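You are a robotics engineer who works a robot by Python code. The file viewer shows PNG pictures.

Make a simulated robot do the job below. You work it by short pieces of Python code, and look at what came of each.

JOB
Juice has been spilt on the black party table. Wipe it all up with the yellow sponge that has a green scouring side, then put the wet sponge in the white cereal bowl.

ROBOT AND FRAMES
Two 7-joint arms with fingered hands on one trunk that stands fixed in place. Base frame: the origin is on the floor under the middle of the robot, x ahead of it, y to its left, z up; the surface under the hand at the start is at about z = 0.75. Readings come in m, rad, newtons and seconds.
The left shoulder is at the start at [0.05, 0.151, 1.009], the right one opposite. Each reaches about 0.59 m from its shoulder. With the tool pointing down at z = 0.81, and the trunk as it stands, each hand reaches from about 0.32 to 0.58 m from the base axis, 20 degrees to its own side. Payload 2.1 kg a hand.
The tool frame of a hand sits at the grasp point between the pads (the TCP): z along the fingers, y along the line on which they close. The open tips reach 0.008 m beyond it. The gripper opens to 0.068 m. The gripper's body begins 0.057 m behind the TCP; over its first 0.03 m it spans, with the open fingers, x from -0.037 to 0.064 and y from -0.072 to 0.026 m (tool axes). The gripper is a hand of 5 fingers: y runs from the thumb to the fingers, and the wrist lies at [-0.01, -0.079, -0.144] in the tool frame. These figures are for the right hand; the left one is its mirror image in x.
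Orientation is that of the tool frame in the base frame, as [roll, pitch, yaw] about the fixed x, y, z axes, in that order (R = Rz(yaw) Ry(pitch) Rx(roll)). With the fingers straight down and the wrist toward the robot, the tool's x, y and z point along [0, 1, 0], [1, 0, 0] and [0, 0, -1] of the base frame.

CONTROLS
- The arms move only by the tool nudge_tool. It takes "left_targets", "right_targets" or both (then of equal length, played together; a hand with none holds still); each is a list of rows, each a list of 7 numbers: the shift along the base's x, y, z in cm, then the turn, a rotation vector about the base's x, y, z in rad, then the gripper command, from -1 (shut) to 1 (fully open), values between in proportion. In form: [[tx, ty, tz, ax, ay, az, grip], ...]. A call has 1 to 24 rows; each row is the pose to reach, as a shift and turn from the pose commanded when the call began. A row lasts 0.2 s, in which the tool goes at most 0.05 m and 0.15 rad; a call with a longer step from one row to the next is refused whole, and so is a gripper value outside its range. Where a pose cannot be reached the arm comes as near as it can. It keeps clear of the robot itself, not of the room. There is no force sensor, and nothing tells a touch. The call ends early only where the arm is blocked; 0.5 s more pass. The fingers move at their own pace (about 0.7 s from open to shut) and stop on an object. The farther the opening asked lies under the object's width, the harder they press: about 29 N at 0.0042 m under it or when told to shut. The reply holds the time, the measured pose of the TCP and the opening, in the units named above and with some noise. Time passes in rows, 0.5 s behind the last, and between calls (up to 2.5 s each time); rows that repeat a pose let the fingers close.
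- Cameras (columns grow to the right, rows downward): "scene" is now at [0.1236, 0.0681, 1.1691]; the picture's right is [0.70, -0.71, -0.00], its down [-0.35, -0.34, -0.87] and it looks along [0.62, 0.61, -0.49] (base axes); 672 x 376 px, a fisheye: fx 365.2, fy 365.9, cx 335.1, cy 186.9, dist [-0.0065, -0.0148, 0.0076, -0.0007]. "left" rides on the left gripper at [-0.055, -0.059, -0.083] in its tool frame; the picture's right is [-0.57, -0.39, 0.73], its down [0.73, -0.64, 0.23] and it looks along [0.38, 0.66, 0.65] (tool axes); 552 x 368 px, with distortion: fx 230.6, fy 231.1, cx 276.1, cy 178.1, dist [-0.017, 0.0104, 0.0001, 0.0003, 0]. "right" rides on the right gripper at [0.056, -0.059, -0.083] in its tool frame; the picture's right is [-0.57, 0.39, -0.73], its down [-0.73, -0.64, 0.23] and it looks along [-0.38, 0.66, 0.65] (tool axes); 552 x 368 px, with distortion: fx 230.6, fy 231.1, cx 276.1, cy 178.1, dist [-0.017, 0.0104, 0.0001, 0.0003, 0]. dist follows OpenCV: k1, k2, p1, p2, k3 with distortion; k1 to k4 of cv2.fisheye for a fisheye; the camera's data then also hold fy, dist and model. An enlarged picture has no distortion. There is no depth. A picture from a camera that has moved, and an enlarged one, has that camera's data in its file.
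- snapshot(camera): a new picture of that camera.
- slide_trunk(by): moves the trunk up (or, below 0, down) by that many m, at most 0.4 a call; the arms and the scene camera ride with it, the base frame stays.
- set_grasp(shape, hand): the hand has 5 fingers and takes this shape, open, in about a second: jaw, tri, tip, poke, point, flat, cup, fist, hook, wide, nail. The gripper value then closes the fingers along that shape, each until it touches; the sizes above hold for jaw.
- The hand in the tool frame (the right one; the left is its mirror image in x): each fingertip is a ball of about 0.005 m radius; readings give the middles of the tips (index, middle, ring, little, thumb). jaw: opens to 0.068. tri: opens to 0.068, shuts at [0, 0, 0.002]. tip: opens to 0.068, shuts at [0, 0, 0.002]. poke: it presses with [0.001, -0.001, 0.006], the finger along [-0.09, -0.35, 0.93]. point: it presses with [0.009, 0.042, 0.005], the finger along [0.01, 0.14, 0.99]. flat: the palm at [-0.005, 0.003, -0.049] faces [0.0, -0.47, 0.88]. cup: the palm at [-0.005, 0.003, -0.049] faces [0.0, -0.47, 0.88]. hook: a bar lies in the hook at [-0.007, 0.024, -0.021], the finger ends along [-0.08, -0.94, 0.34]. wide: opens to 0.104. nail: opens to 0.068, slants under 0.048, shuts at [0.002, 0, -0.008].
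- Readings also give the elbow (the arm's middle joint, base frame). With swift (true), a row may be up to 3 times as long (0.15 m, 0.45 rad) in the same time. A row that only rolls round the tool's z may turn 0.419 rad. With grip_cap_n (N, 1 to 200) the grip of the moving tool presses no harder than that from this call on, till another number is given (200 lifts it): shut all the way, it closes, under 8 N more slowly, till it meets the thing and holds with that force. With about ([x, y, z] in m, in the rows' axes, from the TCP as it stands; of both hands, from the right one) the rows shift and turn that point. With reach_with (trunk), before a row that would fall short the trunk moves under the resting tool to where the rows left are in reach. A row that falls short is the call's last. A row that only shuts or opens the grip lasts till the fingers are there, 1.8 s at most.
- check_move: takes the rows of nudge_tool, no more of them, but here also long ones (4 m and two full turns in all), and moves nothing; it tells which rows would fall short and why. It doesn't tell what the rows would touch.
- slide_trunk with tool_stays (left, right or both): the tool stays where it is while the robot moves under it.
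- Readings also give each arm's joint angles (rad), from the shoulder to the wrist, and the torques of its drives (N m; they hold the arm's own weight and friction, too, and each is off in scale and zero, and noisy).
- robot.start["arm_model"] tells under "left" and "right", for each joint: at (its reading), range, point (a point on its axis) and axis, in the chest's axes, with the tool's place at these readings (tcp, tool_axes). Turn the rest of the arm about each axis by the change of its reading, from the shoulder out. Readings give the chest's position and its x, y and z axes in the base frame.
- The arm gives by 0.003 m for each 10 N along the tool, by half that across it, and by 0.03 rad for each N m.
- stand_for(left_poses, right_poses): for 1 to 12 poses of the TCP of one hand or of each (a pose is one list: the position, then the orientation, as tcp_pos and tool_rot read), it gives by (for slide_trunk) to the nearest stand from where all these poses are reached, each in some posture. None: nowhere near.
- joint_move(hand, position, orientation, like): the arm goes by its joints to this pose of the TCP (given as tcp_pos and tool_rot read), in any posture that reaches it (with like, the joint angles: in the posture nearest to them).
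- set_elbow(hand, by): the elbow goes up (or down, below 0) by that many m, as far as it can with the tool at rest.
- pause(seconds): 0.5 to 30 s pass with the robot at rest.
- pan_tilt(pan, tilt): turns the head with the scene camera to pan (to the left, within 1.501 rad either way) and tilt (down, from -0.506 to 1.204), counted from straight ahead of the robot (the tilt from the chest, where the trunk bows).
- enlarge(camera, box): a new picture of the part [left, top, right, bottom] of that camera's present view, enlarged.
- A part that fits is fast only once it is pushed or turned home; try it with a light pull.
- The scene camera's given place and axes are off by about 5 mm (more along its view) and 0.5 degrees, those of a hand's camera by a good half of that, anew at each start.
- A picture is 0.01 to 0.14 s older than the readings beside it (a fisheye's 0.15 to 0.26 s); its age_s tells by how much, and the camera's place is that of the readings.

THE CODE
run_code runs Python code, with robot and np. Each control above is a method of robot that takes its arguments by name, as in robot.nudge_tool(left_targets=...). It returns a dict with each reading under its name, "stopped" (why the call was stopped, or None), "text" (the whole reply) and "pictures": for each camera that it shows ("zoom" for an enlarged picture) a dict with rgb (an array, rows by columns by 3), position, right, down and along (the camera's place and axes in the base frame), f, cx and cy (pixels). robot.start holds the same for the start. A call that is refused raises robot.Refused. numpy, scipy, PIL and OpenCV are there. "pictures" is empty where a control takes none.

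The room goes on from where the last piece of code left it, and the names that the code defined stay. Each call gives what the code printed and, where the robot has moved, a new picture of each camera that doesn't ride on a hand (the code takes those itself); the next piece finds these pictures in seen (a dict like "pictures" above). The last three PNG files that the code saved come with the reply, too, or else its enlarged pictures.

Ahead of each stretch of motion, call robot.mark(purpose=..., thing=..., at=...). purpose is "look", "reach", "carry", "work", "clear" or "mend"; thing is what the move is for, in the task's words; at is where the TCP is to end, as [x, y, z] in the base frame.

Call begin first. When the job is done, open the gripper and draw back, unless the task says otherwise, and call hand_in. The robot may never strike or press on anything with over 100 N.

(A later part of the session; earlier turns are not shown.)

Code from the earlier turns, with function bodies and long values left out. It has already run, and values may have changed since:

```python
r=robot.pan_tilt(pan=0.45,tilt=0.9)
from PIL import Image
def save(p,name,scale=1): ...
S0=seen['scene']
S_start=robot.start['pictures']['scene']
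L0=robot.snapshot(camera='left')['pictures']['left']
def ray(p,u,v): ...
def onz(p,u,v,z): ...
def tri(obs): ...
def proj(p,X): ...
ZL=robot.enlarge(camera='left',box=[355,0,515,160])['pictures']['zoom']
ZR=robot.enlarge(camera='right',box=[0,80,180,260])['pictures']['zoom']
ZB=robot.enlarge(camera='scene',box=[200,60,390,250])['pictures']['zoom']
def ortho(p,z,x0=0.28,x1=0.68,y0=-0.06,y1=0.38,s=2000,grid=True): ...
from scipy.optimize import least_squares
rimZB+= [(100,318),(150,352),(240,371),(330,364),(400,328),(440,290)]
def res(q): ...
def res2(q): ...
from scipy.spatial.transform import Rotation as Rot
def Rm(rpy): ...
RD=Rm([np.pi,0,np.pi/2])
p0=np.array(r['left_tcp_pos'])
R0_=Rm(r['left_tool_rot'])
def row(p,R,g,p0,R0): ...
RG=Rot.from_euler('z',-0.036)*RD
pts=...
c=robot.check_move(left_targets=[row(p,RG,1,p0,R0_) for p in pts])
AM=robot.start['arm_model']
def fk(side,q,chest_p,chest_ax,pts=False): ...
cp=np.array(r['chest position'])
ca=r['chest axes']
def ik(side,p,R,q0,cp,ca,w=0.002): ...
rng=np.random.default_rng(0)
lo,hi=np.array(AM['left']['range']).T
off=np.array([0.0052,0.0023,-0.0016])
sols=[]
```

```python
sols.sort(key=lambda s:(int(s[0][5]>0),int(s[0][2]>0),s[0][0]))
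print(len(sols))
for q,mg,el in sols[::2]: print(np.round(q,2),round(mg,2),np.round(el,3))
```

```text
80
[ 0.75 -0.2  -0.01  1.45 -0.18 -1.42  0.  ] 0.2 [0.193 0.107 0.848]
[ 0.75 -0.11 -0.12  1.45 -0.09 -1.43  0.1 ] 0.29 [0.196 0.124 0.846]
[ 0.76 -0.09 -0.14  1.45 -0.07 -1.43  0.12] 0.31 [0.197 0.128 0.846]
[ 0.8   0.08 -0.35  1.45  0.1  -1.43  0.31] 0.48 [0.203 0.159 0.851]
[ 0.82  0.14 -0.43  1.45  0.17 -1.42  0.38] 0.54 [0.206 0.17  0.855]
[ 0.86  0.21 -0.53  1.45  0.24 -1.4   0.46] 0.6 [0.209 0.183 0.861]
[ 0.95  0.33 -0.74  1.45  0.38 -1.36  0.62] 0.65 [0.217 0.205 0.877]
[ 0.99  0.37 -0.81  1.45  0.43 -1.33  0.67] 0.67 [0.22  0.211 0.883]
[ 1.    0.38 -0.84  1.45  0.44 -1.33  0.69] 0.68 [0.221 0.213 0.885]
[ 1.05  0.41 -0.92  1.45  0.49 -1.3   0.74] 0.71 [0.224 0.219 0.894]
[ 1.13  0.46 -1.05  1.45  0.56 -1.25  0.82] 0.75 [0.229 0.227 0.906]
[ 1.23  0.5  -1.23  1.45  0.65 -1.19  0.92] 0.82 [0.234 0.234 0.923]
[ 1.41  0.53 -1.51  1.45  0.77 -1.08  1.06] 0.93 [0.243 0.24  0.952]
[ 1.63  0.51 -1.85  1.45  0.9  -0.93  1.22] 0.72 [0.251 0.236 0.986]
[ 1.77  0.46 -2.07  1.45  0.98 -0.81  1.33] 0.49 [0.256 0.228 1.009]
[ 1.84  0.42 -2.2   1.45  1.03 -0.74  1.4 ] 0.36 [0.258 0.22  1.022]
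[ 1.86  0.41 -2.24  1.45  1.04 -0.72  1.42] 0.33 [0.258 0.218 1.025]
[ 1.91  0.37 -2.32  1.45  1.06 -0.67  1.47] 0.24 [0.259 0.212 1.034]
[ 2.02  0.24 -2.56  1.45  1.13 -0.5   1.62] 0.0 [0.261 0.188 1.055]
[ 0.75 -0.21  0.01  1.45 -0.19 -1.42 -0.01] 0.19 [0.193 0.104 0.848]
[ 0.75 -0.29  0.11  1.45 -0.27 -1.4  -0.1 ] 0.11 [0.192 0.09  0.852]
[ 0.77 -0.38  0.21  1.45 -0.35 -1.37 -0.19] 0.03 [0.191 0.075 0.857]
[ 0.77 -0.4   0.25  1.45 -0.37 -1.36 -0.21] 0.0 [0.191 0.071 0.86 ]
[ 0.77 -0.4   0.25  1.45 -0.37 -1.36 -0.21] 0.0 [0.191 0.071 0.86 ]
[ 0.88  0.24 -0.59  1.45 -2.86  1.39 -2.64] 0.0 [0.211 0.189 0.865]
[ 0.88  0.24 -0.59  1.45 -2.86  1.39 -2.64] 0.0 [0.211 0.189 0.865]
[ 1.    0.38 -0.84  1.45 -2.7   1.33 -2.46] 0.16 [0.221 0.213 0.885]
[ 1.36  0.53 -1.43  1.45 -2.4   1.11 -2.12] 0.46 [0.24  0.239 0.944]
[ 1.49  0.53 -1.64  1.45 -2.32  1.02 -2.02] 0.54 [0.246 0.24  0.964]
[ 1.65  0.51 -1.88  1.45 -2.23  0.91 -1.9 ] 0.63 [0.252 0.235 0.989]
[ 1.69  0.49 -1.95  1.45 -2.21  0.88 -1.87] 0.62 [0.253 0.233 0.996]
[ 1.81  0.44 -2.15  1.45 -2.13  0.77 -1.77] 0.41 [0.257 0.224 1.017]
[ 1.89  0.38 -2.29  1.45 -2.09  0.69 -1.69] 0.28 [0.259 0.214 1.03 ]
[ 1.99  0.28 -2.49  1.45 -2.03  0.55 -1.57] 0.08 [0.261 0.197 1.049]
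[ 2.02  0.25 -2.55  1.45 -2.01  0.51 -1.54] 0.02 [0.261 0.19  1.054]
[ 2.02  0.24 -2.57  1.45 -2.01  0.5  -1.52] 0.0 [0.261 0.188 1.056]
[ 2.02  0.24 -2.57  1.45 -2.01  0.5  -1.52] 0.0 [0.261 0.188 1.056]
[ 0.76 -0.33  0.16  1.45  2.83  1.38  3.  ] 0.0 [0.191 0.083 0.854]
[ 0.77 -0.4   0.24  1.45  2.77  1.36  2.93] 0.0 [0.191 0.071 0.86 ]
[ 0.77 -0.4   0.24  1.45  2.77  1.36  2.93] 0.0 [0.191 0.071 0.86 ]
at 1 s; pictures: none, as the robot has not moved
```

```python
qs=np.array(r['left_joint angles'])
pre=np.array([0.462,0.087,0.86])
for like in ([1.3,0.5,-1.35,1.45,0.7,-1.15,1.0],[1.6,0.55,-1.7,1.5,0.9,-1.15,1.1],[1.1,0.45,-1.0,1.5,0.55,-1.4,0.8]):
    qg,e=ik('left',pre-off,RG,np.array(like),cp,ca,w=0.002)
    print('goal',np.round(qg,2),e)
    for t in np.linspace(0,1,11):
        q=qs+(qg-qs)*t
        tcp,Rt,P=fk('left',q,cp,ca,True)
        print(round(t,1),np.round(tcp+off,3),'z',np.round(Rt[:,2],2),'wrist',np.round(P[5],3),'elb',np.round(P[3],3))
# cake location
print(tri([(S_start,437,21),(L0,185/2,100/2)]), tri([(S_start,462,130),(L0,442/2,149/2)]))
print([onz(S0,u,v,0.78) for u,v in [(231,52),(400,45),(330,88)]])
```

```text
goal [ 1.49  0.56 -1.26  1.58  0.87 -1.36  0.93] 8.732779582806513e-06
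0.0 [0.293 0.286 1.04 ] z [ 0.  0. -1.] wrist [0.208 0.294 1.186] elb [0.056 0.362 1.069]
0.1 [0.307 0.302 1.015] z [ 0.   -0.11 -0.99] wrist [0.222 0.318 1.159] elb [0.062 0.367 1.042]
0.2 [0.325 0.308 0.986] z [-0.   -0.21 -0.98] wrist [0.24  0.332 1.129] elb [0.074 0.369 1.017]
0.3 [0.344 0.302 0.956] z [-0.02 -0.28 -0.96] wrist [0.262 0.334 1.099] elb [0.091 0.366 0.994]
0.4 [0.365 0.286 0.928] z [-0.04 -0.33 -0.94] wrist [0.287 0.325 1.071] elb [0.111 0.359 0.975]
0.5 [0.387 0.261 0.904] z [-0.07 -0.35 -0.94] wrist [0.312 0.303 1.048] elb [0.134 0.348 0.961]
0.6 [0.407 0.23  0.885] z [-0.09 -0.33 -0.94] wrist [0.336 0.272 1.031] elb [0.159 0.333 0.953]
0.7 [0.424 0.194 0.872] z [-0.11 -0.29 -0.95] wrist [0.356 0.233 1.019] elb [0.183 0.315 0.95 ]
0.8 [0.439 0.157 0.863] z [-0.1  -0.22 -0.97] wrist [0.37  0.189 1.012] elb [0.206 0.294 0.953]
0.9 [0.452 0.12  0.859] z [-0.07 -0.12 -0.99] wrist [0.377 0.143 1.008] elb [0.227 0.271 0.961]
1.0 [0.462 0.087 0.86 ] z [ 0.  0. -1.] wrist [0.378 0.097 1.005] elb [0.244 0.247 0.973]
goal [ 1.72  0.59 -1.6   1.58  1.03 -1.19  1.06] 5.306483185459268e-06
0.0 [0.293 0.286 1.04 ] z [ 0.  0. -1.] wrist [0.208 0.294 1.186] elb [0.056 0.362 1.069]
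0.1 [0.308 0.299 1.013] z [ 0.   -0.14 -0.99] wrist [0.222 0.319 1.157] elb [0.062 0.367 1.042]
0.2 [0.327 0.301 0.984] z [-0.   -0.25 -0.97] wrist [0.242 0.332 1.126] elb [0.074 0.369 1.017]
0.3 [0.348 0.291 0.955] z [-0.02 -0.34 -0.94] wrist [0.266 0.332 1.095] elb [0.092 0.366 0.996]
0.4 [0.37  0.269 0.928] z [-0.04 -0.39 -0.92] wrist [0.292 0.318 1.068] elb [0.114 0.359 0.98 ]
0.5 [0.392 0.24  0.906] z [-0.08 -0.42 -0.91] wrist [0.318 0.293 1.046] elb [0.138 0.348 0.969]
0.6 [0.411 0.205 0.888] z [-0.11 -0.4  -0.91] wrist [0.341 0.258 1.031] elb [0.164 0.333 0.965]
0.7 [0.426 0.168 0.875] z [-0.12 -0.35 -0.93] wrist [0.359 0.218 1.02 ] elb [0.189 0.316 0.968]
0.8 [0.439 0.135 0.866] z [-0.12 -0.26 -0.96] wrist [0.371 0.175 1.014] elb [0.212 0.296 0.977]
0.9 [0.45  0.107 0.861] z [-0.08 -0.14 -0.99] wrist [0.377 0.134 1.009] elb [0.231 0.274 0.991]
1.0 [0.462 0.087 0.86 ] z [ 0.  0. -1.] wrist [0.378 0.097 1.005] elb [0.245 0.251 1.01 ]
goal [ 1.26  0.46 -0.91  1.58  0.66 -1.53  0.76] 5.911944210482199e-06
0.0 [0.293 0.286 1.04 ] z [ 0.  0. -1.] wrist [0.208 0.294 1.186] elb [0.056 0.362 1.069]
0.1 [0.307 0.305 1.015] z [ 0.01 -0.09 -1.  ] wrist [0.221 0.319 1.159] elb [0.063 0.368 1.041]
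0.2 [0.324 0.314 0.986] z [ 0.   -0.17 -0.99] wrist [0.238 0.333 1.13 ] elb [0.075 0.369 1.013]
0.3 [0.342 0.312 0.956] z [-0.01 -0.23 -0.97] wrist [0.259 0.337 1.1  ] elb [0.092 0.365 0.988]
0.4 [0.363 0.3   0.927] z [-0.03 -0.27 -0.96] wrist [0.283 0.33  1.071] elb [0.111 0.357 0.966]
0.5 [0.384 0.279 0.901] z [-0.06 -0.28 -0.96] wrist [0.308 0.311 1.047] elb [0.134 0.345 0.948]
0.6 [0.404 0.249 0.88 ] z [-0.08 -0.27 -0.96] wrist [0.332 0.282 1.028] elb [0.157 0.328 0.935]
0.7 [0.423 0.213 0.866] z [-0.1  -0.24 -0.97] wrist [0.353 0.244 1.015] elb [0.181 0.307 0.927]
0.8 [0.439 0.173 0.857] z [-0.1  -0.18 -0.98] wrist [0.369 0.199 1.007] elb [0.203 0.284 0.925]
0.9 [0.452 0.13  0.856] z [-0.06 -0.1  -0.99] wrist [0.377 0.149 1.005] elb [0.224 0.257 0.927]
1.0 [0.462 0.087 0.86 ] z [ 0.  0. -1.] wrist [0.378 0.097 1.005] elb [0.241 0.229 0.934]
(array([0.6652, 0.3688, 1.1436]), [0.0001, 0.0001]) (array([0.6766, 0.309 , 0.9656]), [0.0002, 0.0002])
[array([0.589 , 0.4857, 0.78  ]), array([0.7496, 0.1973, 0.78  ]), array([0.5568, 0.254 , 0.78  ])]
at 1 s; pictures: none, as the robot has not moved
```

```python
GP=np.array([0.4668,0.0855,0.777])
robot.mark(purpose="reach", thing="yellow sponge", at=list(GP))
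r=robot.set_grasp(shape='wide',hand='left')
print(r['left_fingertips'],r['left_width'])
r=robot.joint_move(hand='left',position=[GP[0],GP[1],0.85],orientation=list(RG.as_euler('xyz')),like=[1.49,0.56,-1.28,1.55,0.87,-1.33,0.93])
print(r['text'])
L1=robot.snapshot(camera='left')['pictures']['left']; save(L1,'l.png',2)
```

```text
[[-0.0033, 0.0557, -0.0098], [0.0071, 0.055, -0.0081], [0.0181, 0.0541, -0.0088], [0.0299, 0.05, -0.0233], [-0.0002, -0.0543, -0.0099]] 0.1032
time_s: 4.8
left_tcp_pos: [0.468, 0.0873, 0.8491]
left_tool_rot: [-3.141, -0.005, 1.537]
left_width: 0.1034
left_shape: wide
left_fingertips: [[-0.0033, 0.0557, -0.0098], [0.0069, 0.0562, -0.0087], [0.0179, 0.0578, -0.012], [0.0302, 0.0515, -0.024], [0.0003, -0.0555, -0.0099]]
left_joint angles: [1.436, 0.539, -1.225, 1.534, 0.819, -1.351, 0.902]
left_joint torques: [5.49, -0.34, 1.79, -0.03, -0.02, 0.32, 0.07]
left_elbow: [0.2433, 0.2415, 0.9651]
right_tcp_pos: [0.3987, 0.0099, 1.0621]
right_tool_rot: [-3.14, 0.003, 1.574]
right_width: 0.0675
right_shape: jaw
right_fingertips: [[0.0039, 0.0375, 0.0027], [-0.0078, 0.0382, 0.0038], [-0.0184, 0.0384, -0.0003], [-0.0276, 0.0364, -0.0119], [0.0007, -0.0391, 0.0009]]
right_joint angles: [2.129, 0.166, -1.216, 1.323, -1.874, 1.813, -2.063]
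right_joint torques: [5.53, -0.29, 2.01, -0.71, -0.17, -0.14, 0.0]
right_elbow: [0.2458, -0.161, 1.1103]
trunk travel left (down, up): [-0.25, 0.654]
chest position: [0.036, 0.0002, 1.0101]
chest axes: [[0.99, -0.0001, -0.1412], [0.0, 1.0, -0.0007], [0.1412, 0.0007, 0.99]]
head pan, tilt: [0.452, 0.901]
at 5 s; pictures: scene, l.png
```

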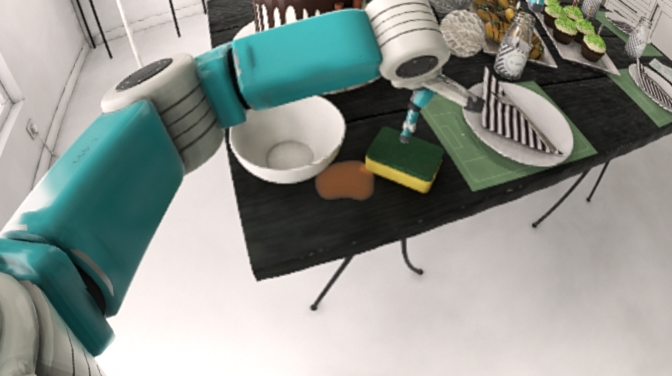

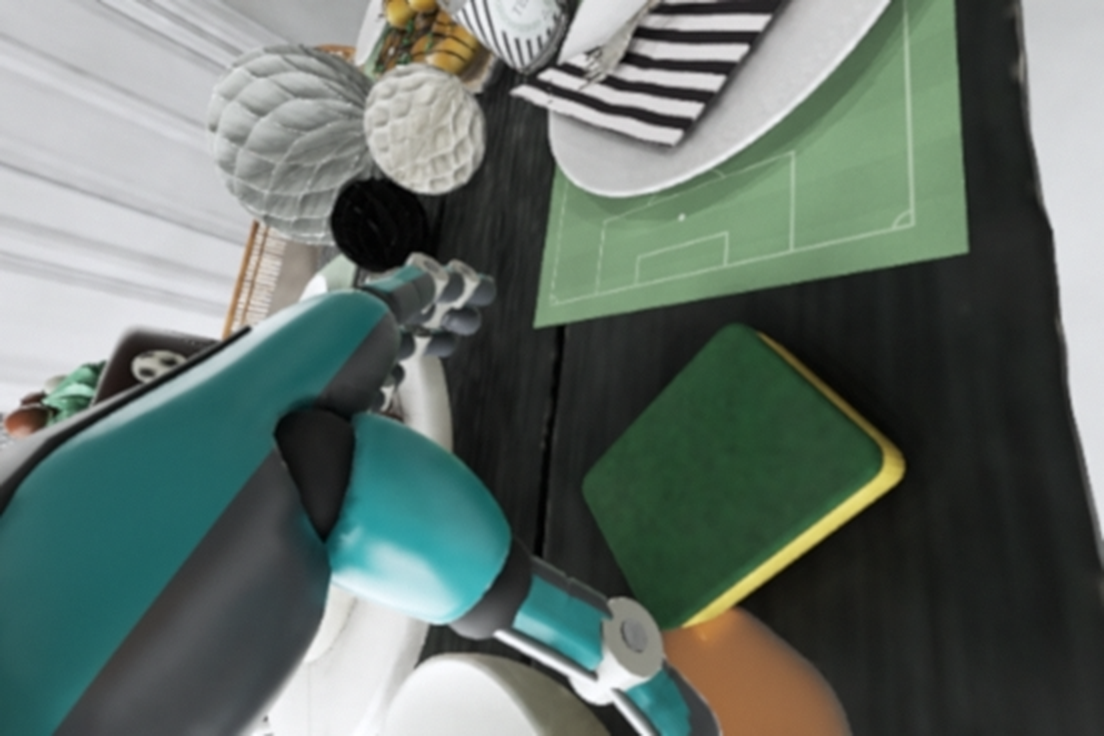

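```python
S1=seen['scene']
ZB1=robot.enlarge(camera='scene',box=[210,70,400,240])['pictures']['zoom']; save(ZB1,'zb.png')
R1=robot.snapshot(camera='right')['pictures']['right']; save(R1,'r.png',2)
Image.fromarray(np.hstack([ortho(p,0.8244,0.30,0.52,0.14,0.36,2500) for p in (ZB,ZB1)])).save('o1.png')
print({a:b for a,b in S1.items() if a!='rgb'})
```

```text
{'position': array([0.128 , 0.0347, 1.1344]), 'right': array([ 0.4363, -0.8998, -0.0018]), 'down': array([-0.7083, -0.3422, -0.6174]), 'along': array([ 0.5549,  0.2706, -0.7867]), 'f': 365.2, 'cx': 335.1, 'cy': 186.9, 'fy': 365.9, 'dist': array([-0.0065, -0.0148,  0.0076, -0.0007]), 'model': 'fisheye', 'age_s': 0.21}
at 5 s; pictures: zb.png, r.png, o1.png
```

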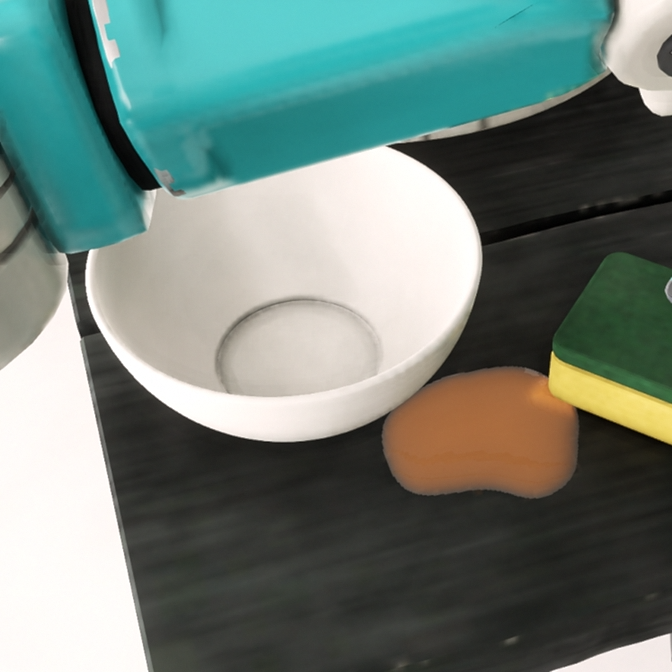

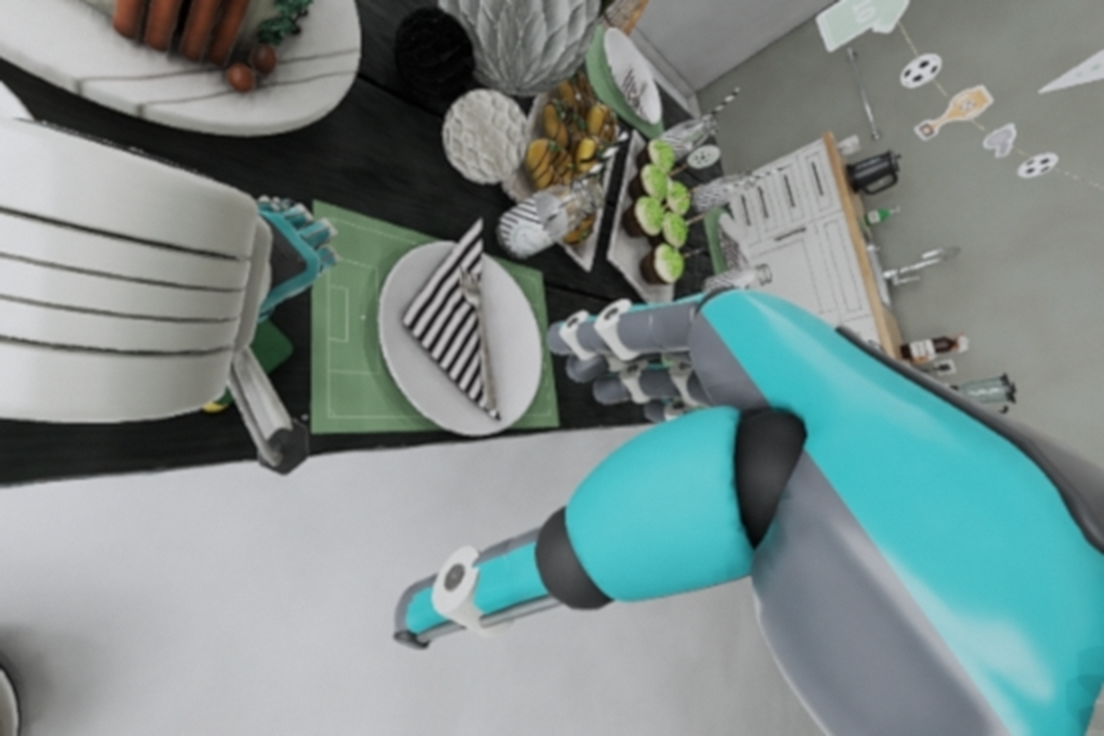

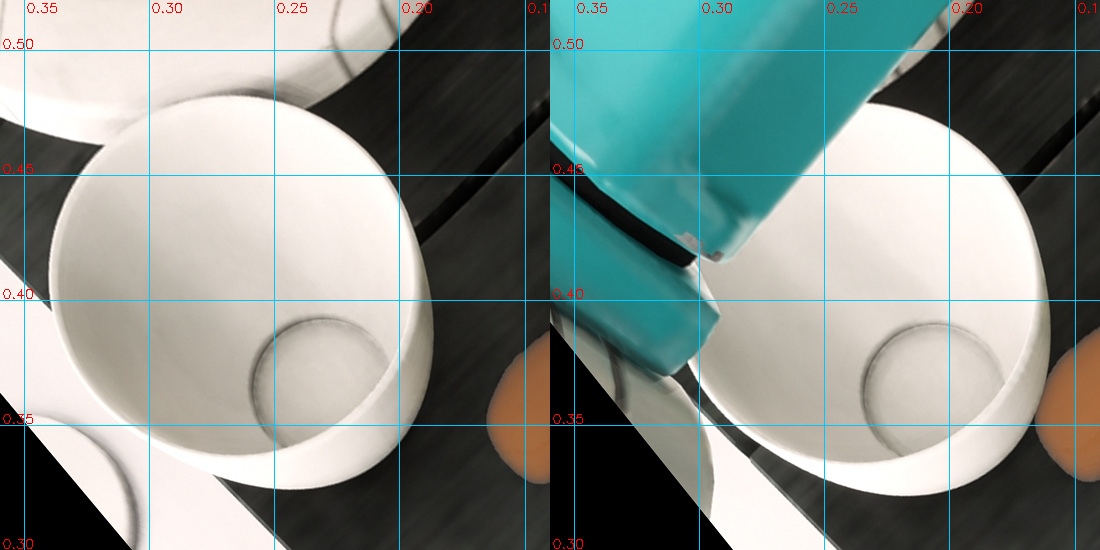

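```python
rim1=[(86,270),(100,318),(150,368),(240,397),(330,394),(400,366),(455,318),(482,255),(465,200),(420,162)]
def fitrim(p,pts,z=0.8244,R=0.074):
    f=lambda q:[np.hypot(*(onz(p,u,v,z)[:2]-q))-R for u,v in pts]
    s=least_squares(f,[0.4,0.25]); return s.x,np.round(s.fun,4)
print(fitrim(ZB,rimZB)); print(fitrim(ZB1,rim1))
print('mat',tri([(ZL,108,138),(ZR,339,41),(L1,534/2,327/2)]),tri([(ZL,249.5,25),(ZR,391.5,162.5),(L1,682/2,217/2)]),tri([(ZR,338,282),(L1,968/2,253/2)]))
Image.fromarray(np.hstack([ortho(p,0.788,0.41,0.52,0.03,0.16,3500) for p in (L1,ZB1,ZR)])).save('o1.png')
p0=np.array(r['left_tcp_pos']);R0_=Rm(r['left_tool_rot'])
pts=[GP,(0.44,0.09,0.786),(0.405,0.10,0.786),(0.405,0.145,0.786),(0.405,0.145,0.775),(0.36,0.14,0.775),(0.46,0.14,0.775),(0.42,0.12,0.87),(0.407,0.258,0.88),(0.407,0.258,0.80),(0.38,0.257,0.92)]
c=robot.check_move(left_targets=[row(p,RG,1,p0,R0_) for p in pts]); print(c['text'])
```

```text
(array([0.4086, 0.2661]), array([-0.0009, -0.0001,  0.0014,  0.002 ,  0.0005, -0.0002, -0.0018,
       -0.0011,  0.0002, -0.0006, -0.0008, -0.0005,  0.0022,  0.0011,
        0.0012]))
(array([0.4074, 0.2386]), array([-0.0002, -0.0013, -0.0011, -0.0004,  0.0008, -0.    , -0.0008,
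        0.0001, -0.0003, -0.002 ]))
mat (array([0.6208, 0.1321, 0.7553]), [0.0004, 0.0014, 0.0011]) (array([0.5761, 0.0281, 0.7545]), [0.0007, 0.0014, 0.0007]) (array([ 0.4744, -0.0139,  0.7406]), [0.001, 0.001])
every row is in reach
left fingertips at the last pose, as now bent (base frame): [[0.435, 0.249, 0.931], [0.436, 0.26, 0.93], [0.436, 0.271, 0.933], [0.431, 0.283, 0.945], [0.323, 0.257, 0.931]]
at 5 s; pictures: scene, o1.png
```

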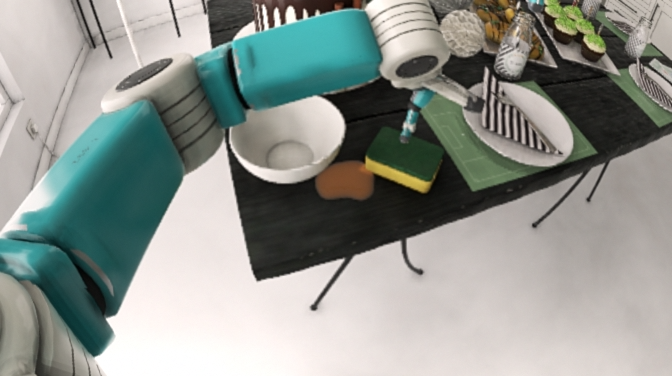

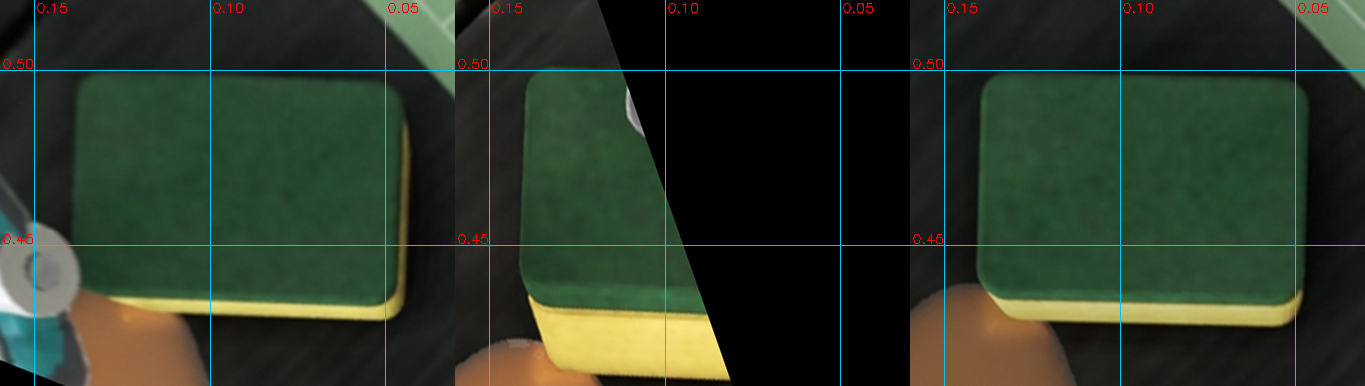

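```python
CMD=dict(p=np.array([GP[0],GP[1],0.85]),R=RG)
def go(rows,**kw):
    """rows: (pos, Rot or None, grip) absolute"""
    global r
    T=[row(p,(R if R is not None else CMD['R']),g,CMD['p'],CMD['R']) for p,R,g in rows]
    r=robot.nudge_tool(left_targets=T,**kw)
    CMD['p']=np.array(rows[-1][0],float)
    if rows[-1][1] is not None: CMD['R']=rows[-1][1]
    print('stopped',r['stopped'],'t',r['time_s'],'cmd',CMD['p'],'tcp',r['left_tcp_pos'],r['left_tool_rot'],'w',r['left_width'])
    print('tips',r['left_fingertips'],'tq',r['left_joint torques'],'elbow',r['left_elbow'])
    return r
gx,gy=0.466,0.084
robot.mark(purpose="reach", thing="yellow sponge", at=[gx,gy,0.775])
go([((gx,gy,0.828),None,0.85),((gx,gy,0.80),None,0.7),((gx,gy,0.782),None,0.65),((gx,gy,0.775),None,0.6),((gx,gy,0.775),None,-1)],grip_cap_n=15)
L2=robot.snapshot(camera='left')['pictures']['left']; save(L2,'l.png',2)
Z=robot.enlarge(camera='scene',box=[290,90,470,225])['pictures']['zoom']; save(Z,'z.png')
```

```text
stopped None t 8.2 cmd [0.466 0.084 0.775] tcp [0.4654, 0.0838, 0.775] [3.141, -0.003, 1.537] w 0.0496
tips [[-0.0042, 0.0286, 0.0039], [0.0073, 0.0251, 0.0016], [0.0189, 0.0262, -0.0003], [0.0281, 0.026, -0.0072], [-0.0007, -0.0245, 0.0025]] tq [4.9, 0.38, 1.31, 0.41, 0.03, 0.11, 0.07] elbow [0.2383, 0.2341, 0.9267]
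at 9 s; pictures: scene, l.png, z.png
```

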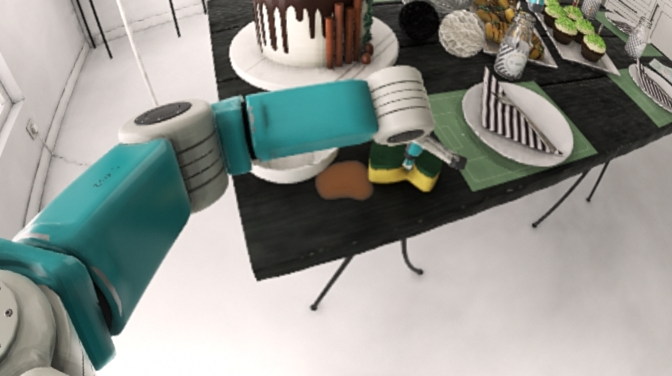

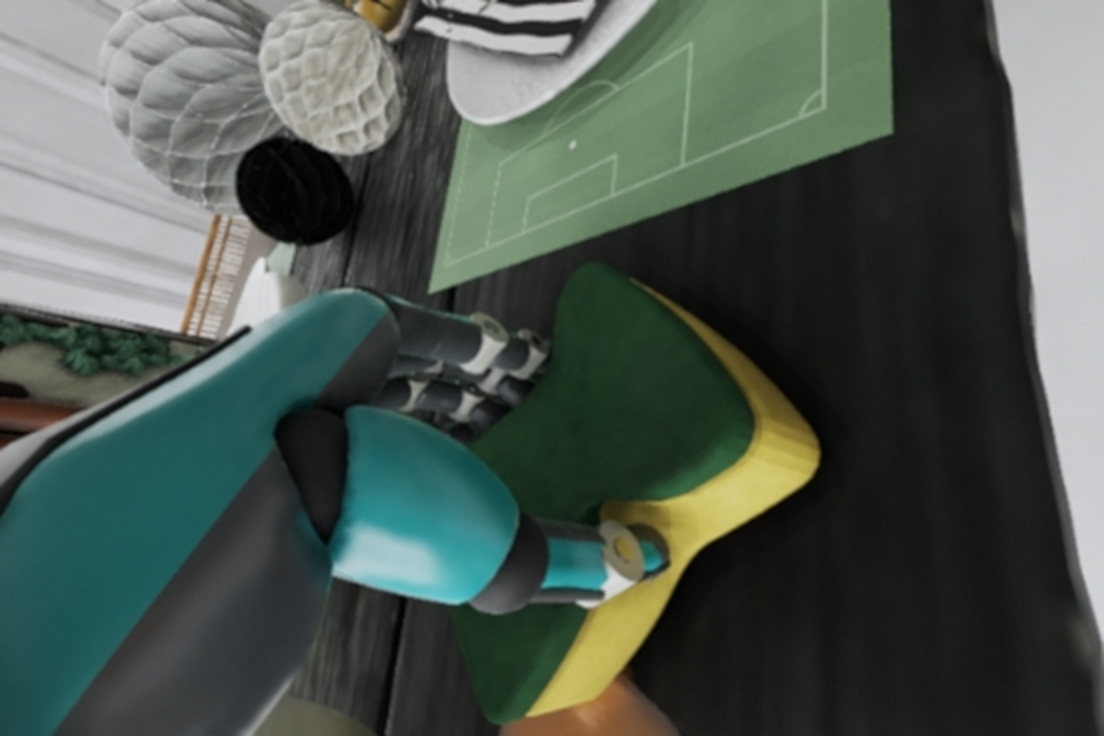

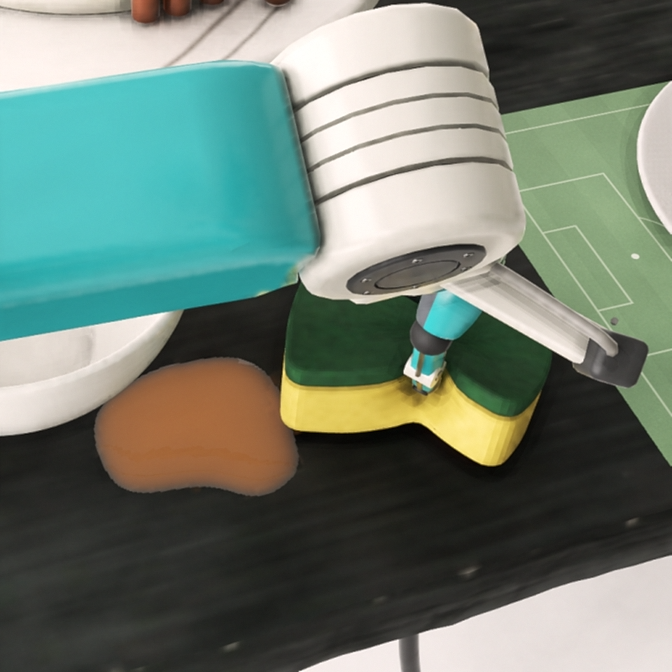

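```python
robot.mark(purpose="mend", thing="white cereal bowl", at=[0.406,0.147,0.785])
path=[(0.464,0.084,0.782),(0.452,0.086,0.786),(0.430,0.092,0.786),(0.412,0.100,0.785),(0.406,0.110,0.785),(0.406,0.118,0.785),(0.406,0.125,0.785),(0.406,0.132,0.785),(0.406,0.138,0.785),(0.406,0.143,0.785),(0.406,0.147,0.785)]
go([(p,None,-1) for p in path])
L3=robot.snapshot(camera='left')['pictures']['left']; save(L3,'l.png',2)
Z3=robot.enlarge(camera='scene',box=[210,70,420,240])['pictures']['zoom']; save(Z3,'z.png')
R3=robot.snapshot(camera='right')['pictures']['right']; save(R3,'r.png',2)
```

```text
stopped None t 11.5 cmd [0.406 0.147 0.785] tcp [0.4065, 0.1443, 0.7856] [3.141, -0.004, 1.533] w 0.0039
tips [[-0.0044, 0.0133, 0.0026], [0.0068, -0.001, 0.001], [0.0187, 0.0004, 0.0001], [0.027, 0.0021, -0.0078], [-0.0051, 0.0067, -0.0043]] tq [2.46, 2.38, 0.81, -0.47, 0.14, -0.59, 0.04] elbow [0.1875, 0.3092, 0.9395]
at 12 s; pictures: scene, l.png, z.png, r.png
```

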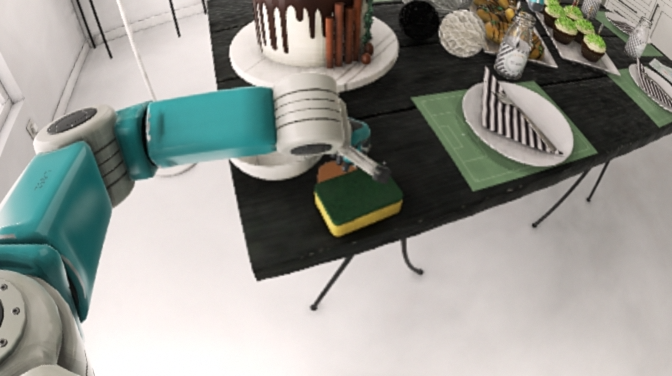

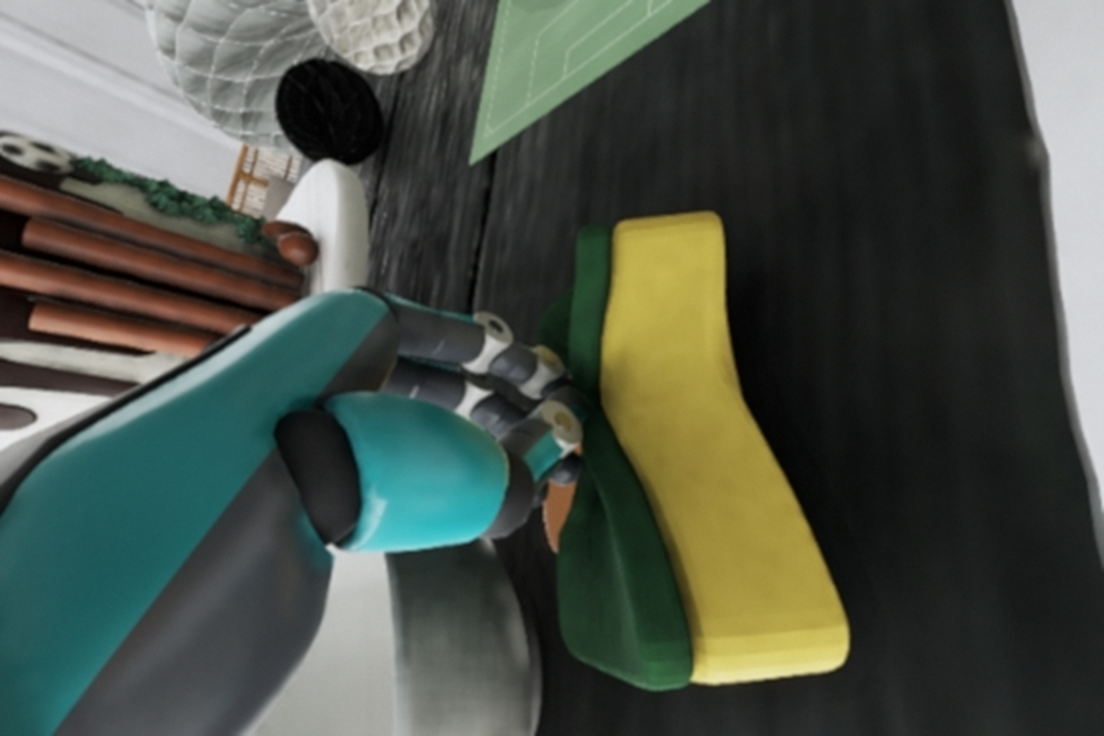

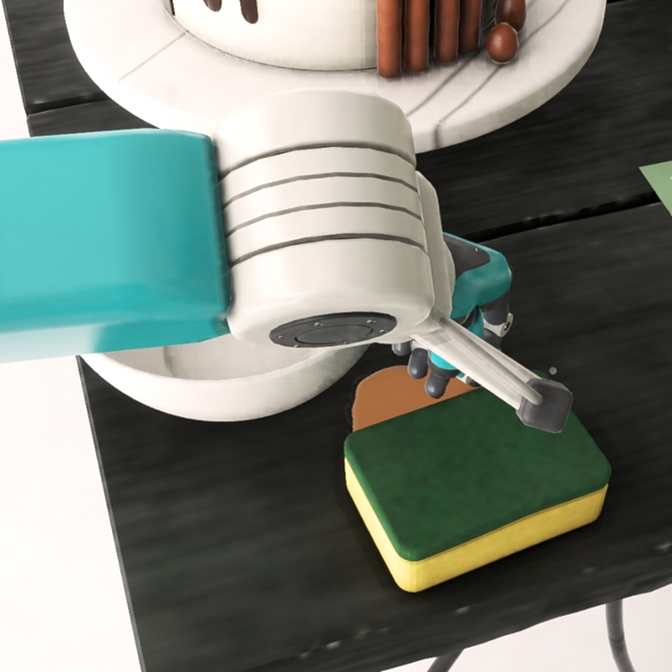

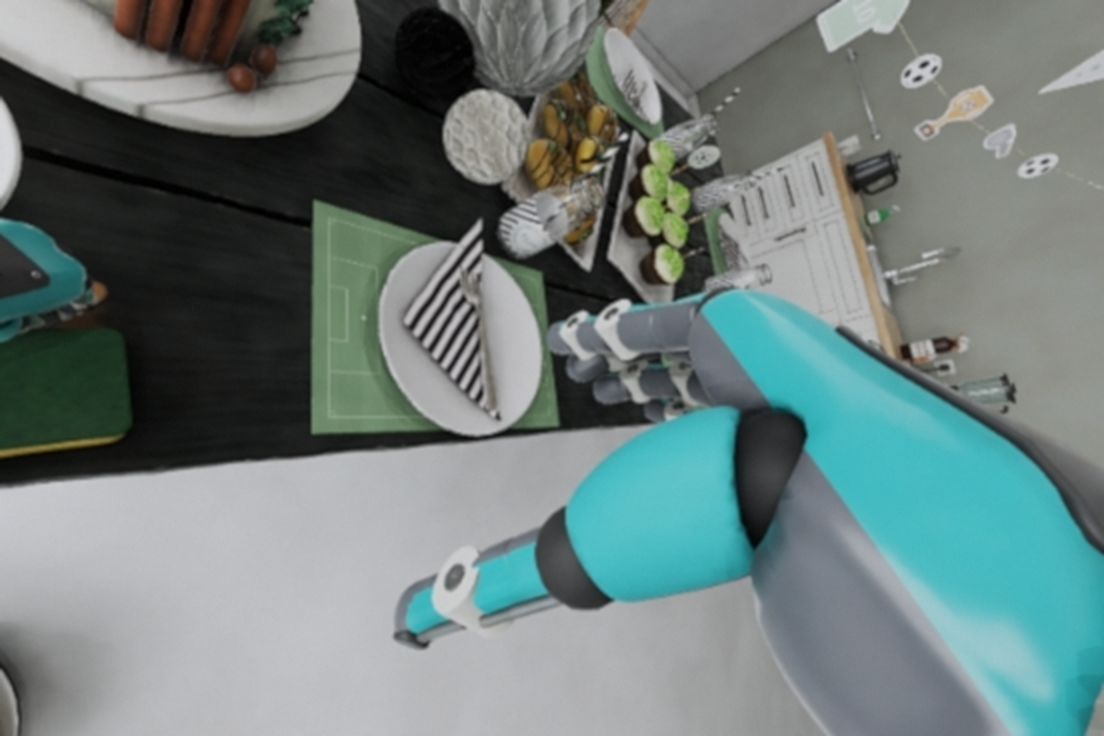

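```python
L4=robot.snapshot(camera='left')['pictures']['left']; save(L4,'l.png',2)
S4=robot.snapshot(camera='scene')['pictures']['scene']
Z4=robot.enlarge(camera='scene',box=[220,110,420,290])['pictures']['zoom']; save(Z4,'z.png')
R4=robot.snapshot(camera='right')['pictures']['right']
Image.fromarray(np.hstack([ortho(p,z,0.26,0.50,0.04,0.32,2500) for p,z in ((Z4,0.787),(Z4,0.755))])).save('o1.png')
```

```text
at 12 s; pictures: l.png, z.png, o1.png
```

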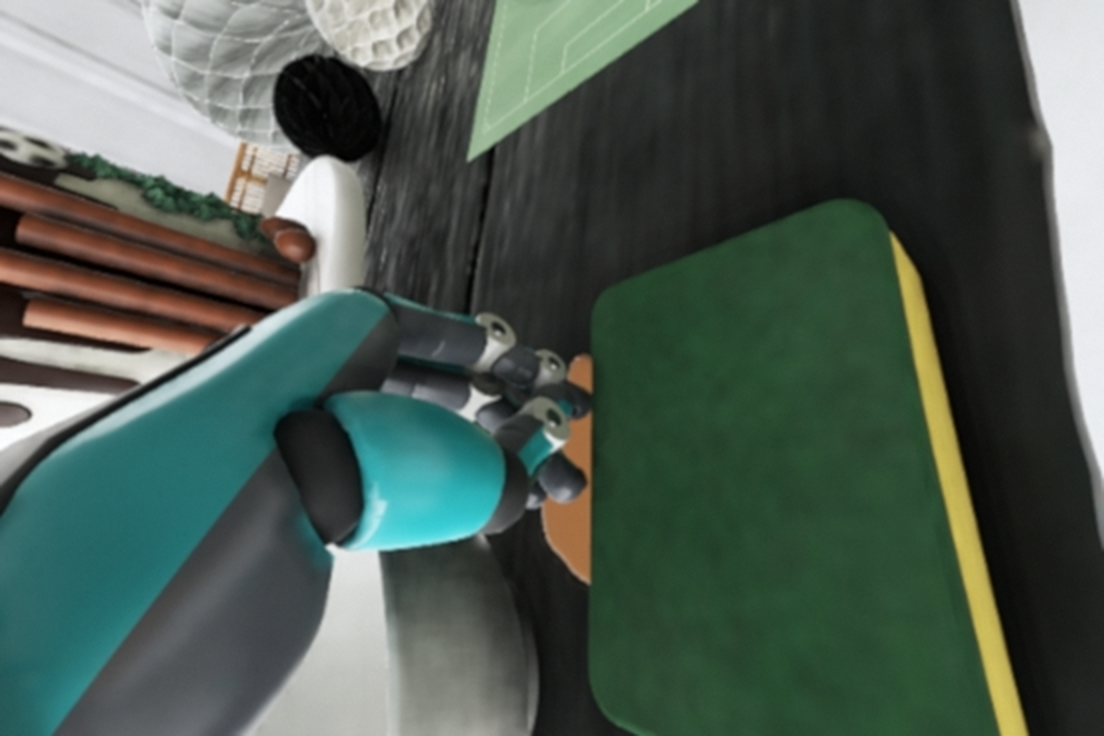

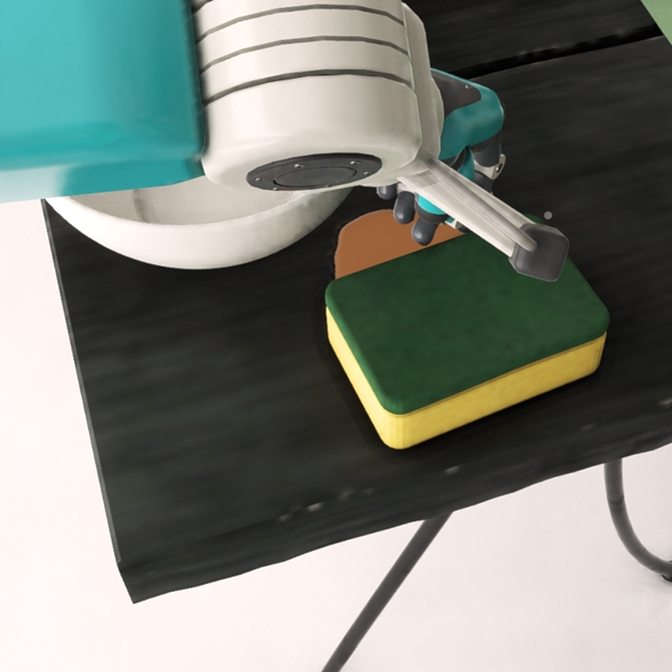

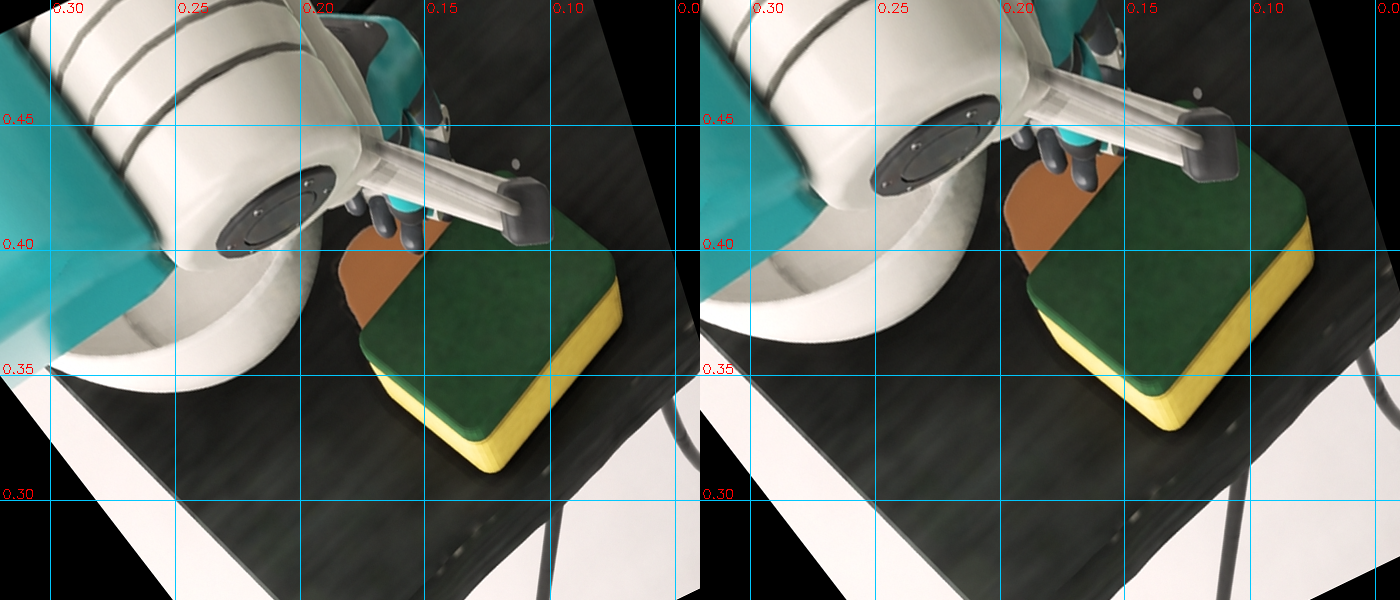

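```python
Z5=robot.enlarge(camera='scene',box=[225,120,345,210])['pictures']['zoom']; save(Z5,'z.png')
ZR5=robot.enlarge(camera='right',box=[0,30,110,240])['pictures']['zoom']; save(ZR5,'r.png',2)
Image.fromarray(np.hstack([ortho(p,0.7875,0.30,0.46,0.05,0.20,3000) for p in (Z4,L4,R4)])).save('o1.png')
print(ZR5['rgb'].shape)
```

```text
(372, 552, 3)
at 12 s; pictures: z.png, r.png, o1.png
```

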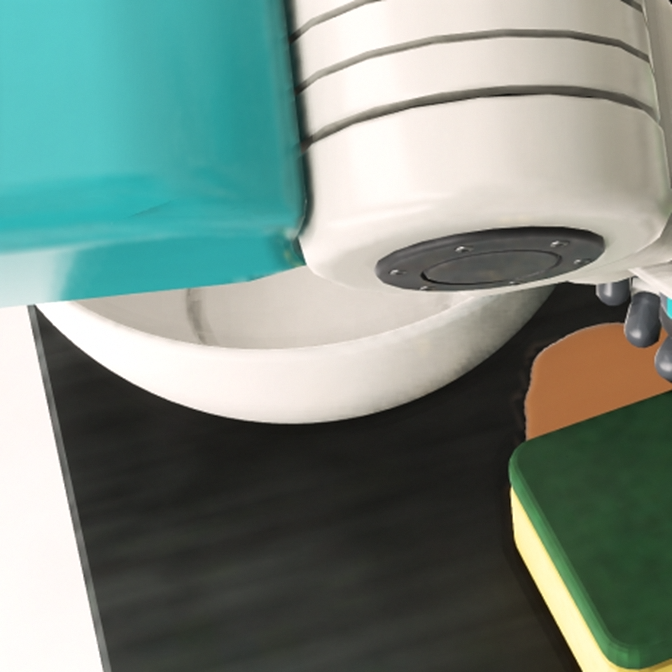

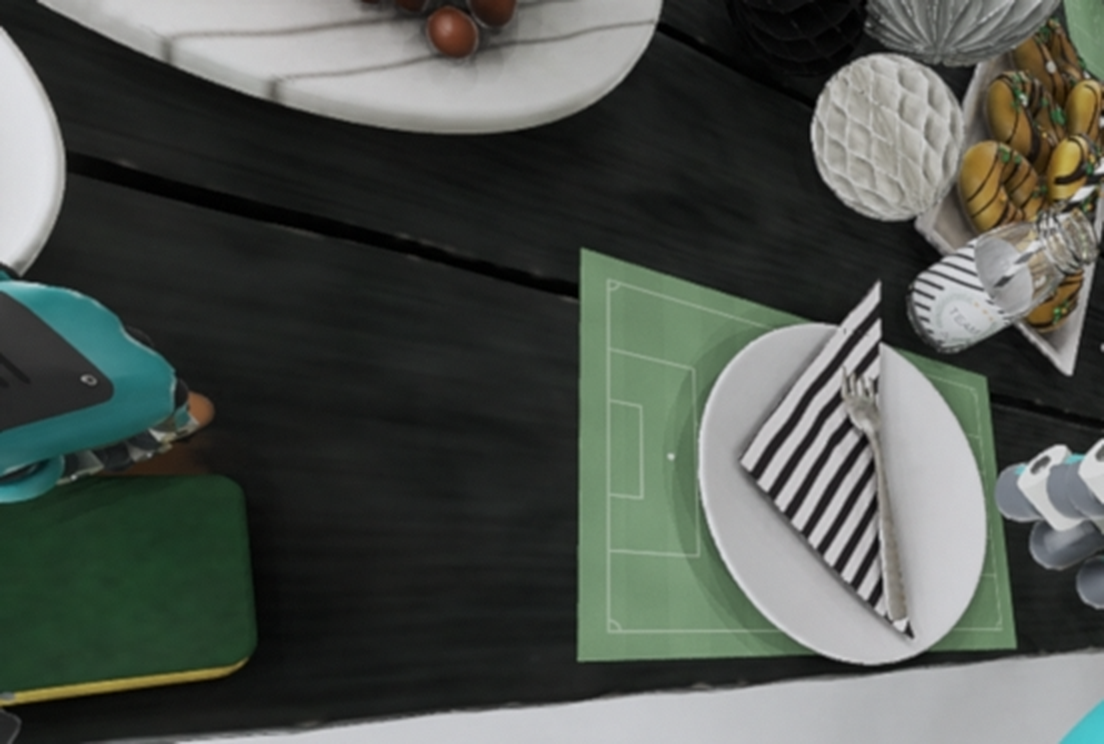

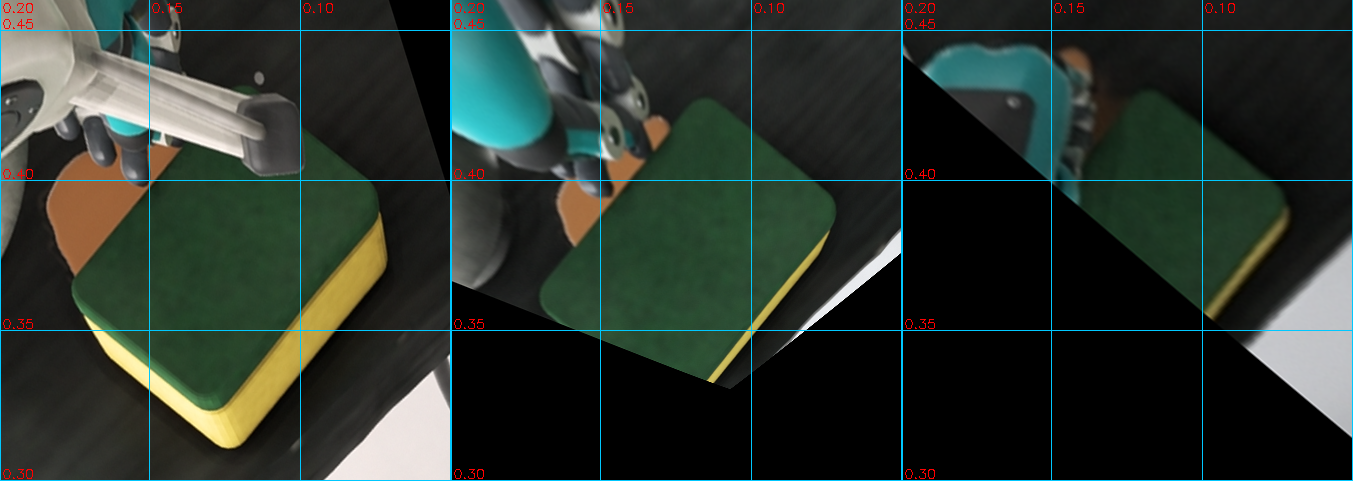

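```python
def fitrim2(obs,z=0.8244,R=0.074):
    f=lambda q:[np.hypot(*(onz(p,u,v,z)[:2]-q))-R for p,pts in obs for u,v in pts]
    s=least_squares(f,[0.41,0.26]); return s.x,np.round(s.fun,4)
print(fitrim2([(Z5,[(100,325),(170,353),(250,362),(330,357),(410,335)]),(ZR5,[(0,14),(20,42),(32.5,85),(27,115),(11,137)])]))
print('rim pts R',[onz(ZR5,u,v,0.8244) for u,v in [(0,14),(20,42),(32.5,85),(27,115),(11,137)]])
print('silh',[onz(Z5,u,v,0.80) for u,v in [(60,322),(150,390),(300,423),(420,398),(500,340)]])
print('silh old',[onz(ZB,u,v,0.80) for u,v in [(150,372),(190,398),(270,411),(330,400),(380,372),(420,325)]])
for nm,p,pts in [('Z4',Z4,[(325,284),(612,318),(397,410)]),('L4',L4,[(592/2,288/2),(872/2,186/2),(586/2,712/2)]),('R',ZR5,[(243/2,473/2),(259/2,662/2)])]:
    print(nm,[onz(p,u,v,0.7865) for u,v in pts])
print(r['text'])
```

```text
(array([0.4022, 0.2536]), array([-0.0026, -0.0009, -0.0005, -0.    , -0.0004, -0.003 , -0.0021,
       -0.0006,  0.0009,  0.0017]))
rim pts R [array([0.472 , 0.2405, 0.8244]), array([0.4681, 0.2249, 0.8244]), array([0.4551, 0.2027, 0.8244]), array([0.441 , 0.1895, 0.8244]), array([0.4272, 0.1821, 0.8244])]
silh [array([0.3437, 0.2823, 0.8   ]), array([0.3357, 0.2521, 0.8   ]), array([0.3421, 0.2171, 0.8   ]), array([0.3598, 0.1969, 0.8   ]), array([0.3827, 0.189 , 0.8   ])]
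silh old [array([0.3434, 0.2815, 0.8   ]), array([0.3392, 0.2605, 0.8   ]), array([0.3468, 0.2303, 0.8   ]), array([0.3611, 0.2132, 0.8   ]), array([0.3814, 0.2033, 0.8   ]), array([0.4099, 0.2012, 0.8   ])]
Z4 [array([0.3647, 0.1778, 0.7865]), array([0.3971, 0.0737, 0.7865]), array([0.3256, 0.1285, 0.7865])]
L4 [array([0.4319, 0.1155, 0.7865]), array([0.3913, 0.0689, 0.7865]), array([0.3604, 0.1752, 0.7865])]
R [array([0.4339, 0.1188, 0.7865]), array([0.3938, 0.0688, 0.7865])]
time_s: 11.5
left_tcp_pos: [0.4065, 0.1443, 0.7856]
left_tool_rot: [3.141, -0.004, 1.533]
left_width: 0.0039
left_shape: wide
left_fingertips: [[-0.0044, 0.0133, 0.0026], [0.0068, -0.001, 0.001], [0.0187, 0.0004, 0.0001], [0.027, 0.0021, -0.0078], [-0.0051, 0.0067, -0.0043]]
left_joint angles: [1.196, 0.909, -1.267, 1.915, 0.698, -1.199, 1.026]
left_joint torques: [2.46, 2.38, 0.81, -0.47, 0.14, -0.59, 0.04]
left_elbow: [0.1875, 0.3092, 0.9395]
right_tcp_pos: [0.3995, 0.0098, 1.063]
right_tool_rot: [-3.14, 0.003, 1.574]
right_width: 0.0675
right_shape: jaw
right_fingertips: [[0.0039, 0.0375, 0.0027], [-0.0078, 0.0382, 0.0038], [-0.0184, 0.0384, -0.0003], [-0.0276, 0.0364, -0.0119], [0.0007, -0.0391, 0.0009]]
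right_joint angles: [2.129, 0.164, -1.216, 1.318, -1.874, 1.812, -2.066]
right_joint torques: [5.46, -0.37, 1.99, -0.84, -0.16, -0.17, 0.0]
right_elbow: [0.2458, -0.161, 1.1103]
left joints allow a turn about the tool's z of: [2.094, -2.443]
trunk travel left (down, up): [-0.25, 0.654]
chest position: [0.0355, -0.0002, 1.0097]
chest axes: [[0.99, -0.0001, -0.141], [0.0001, 1.0, -0.0003], [0.141, 0.0003, 0.99]]
head pan, tilt: [0.452, 0.901]
at 12 s; pictures: none, as the robot has not moved
```

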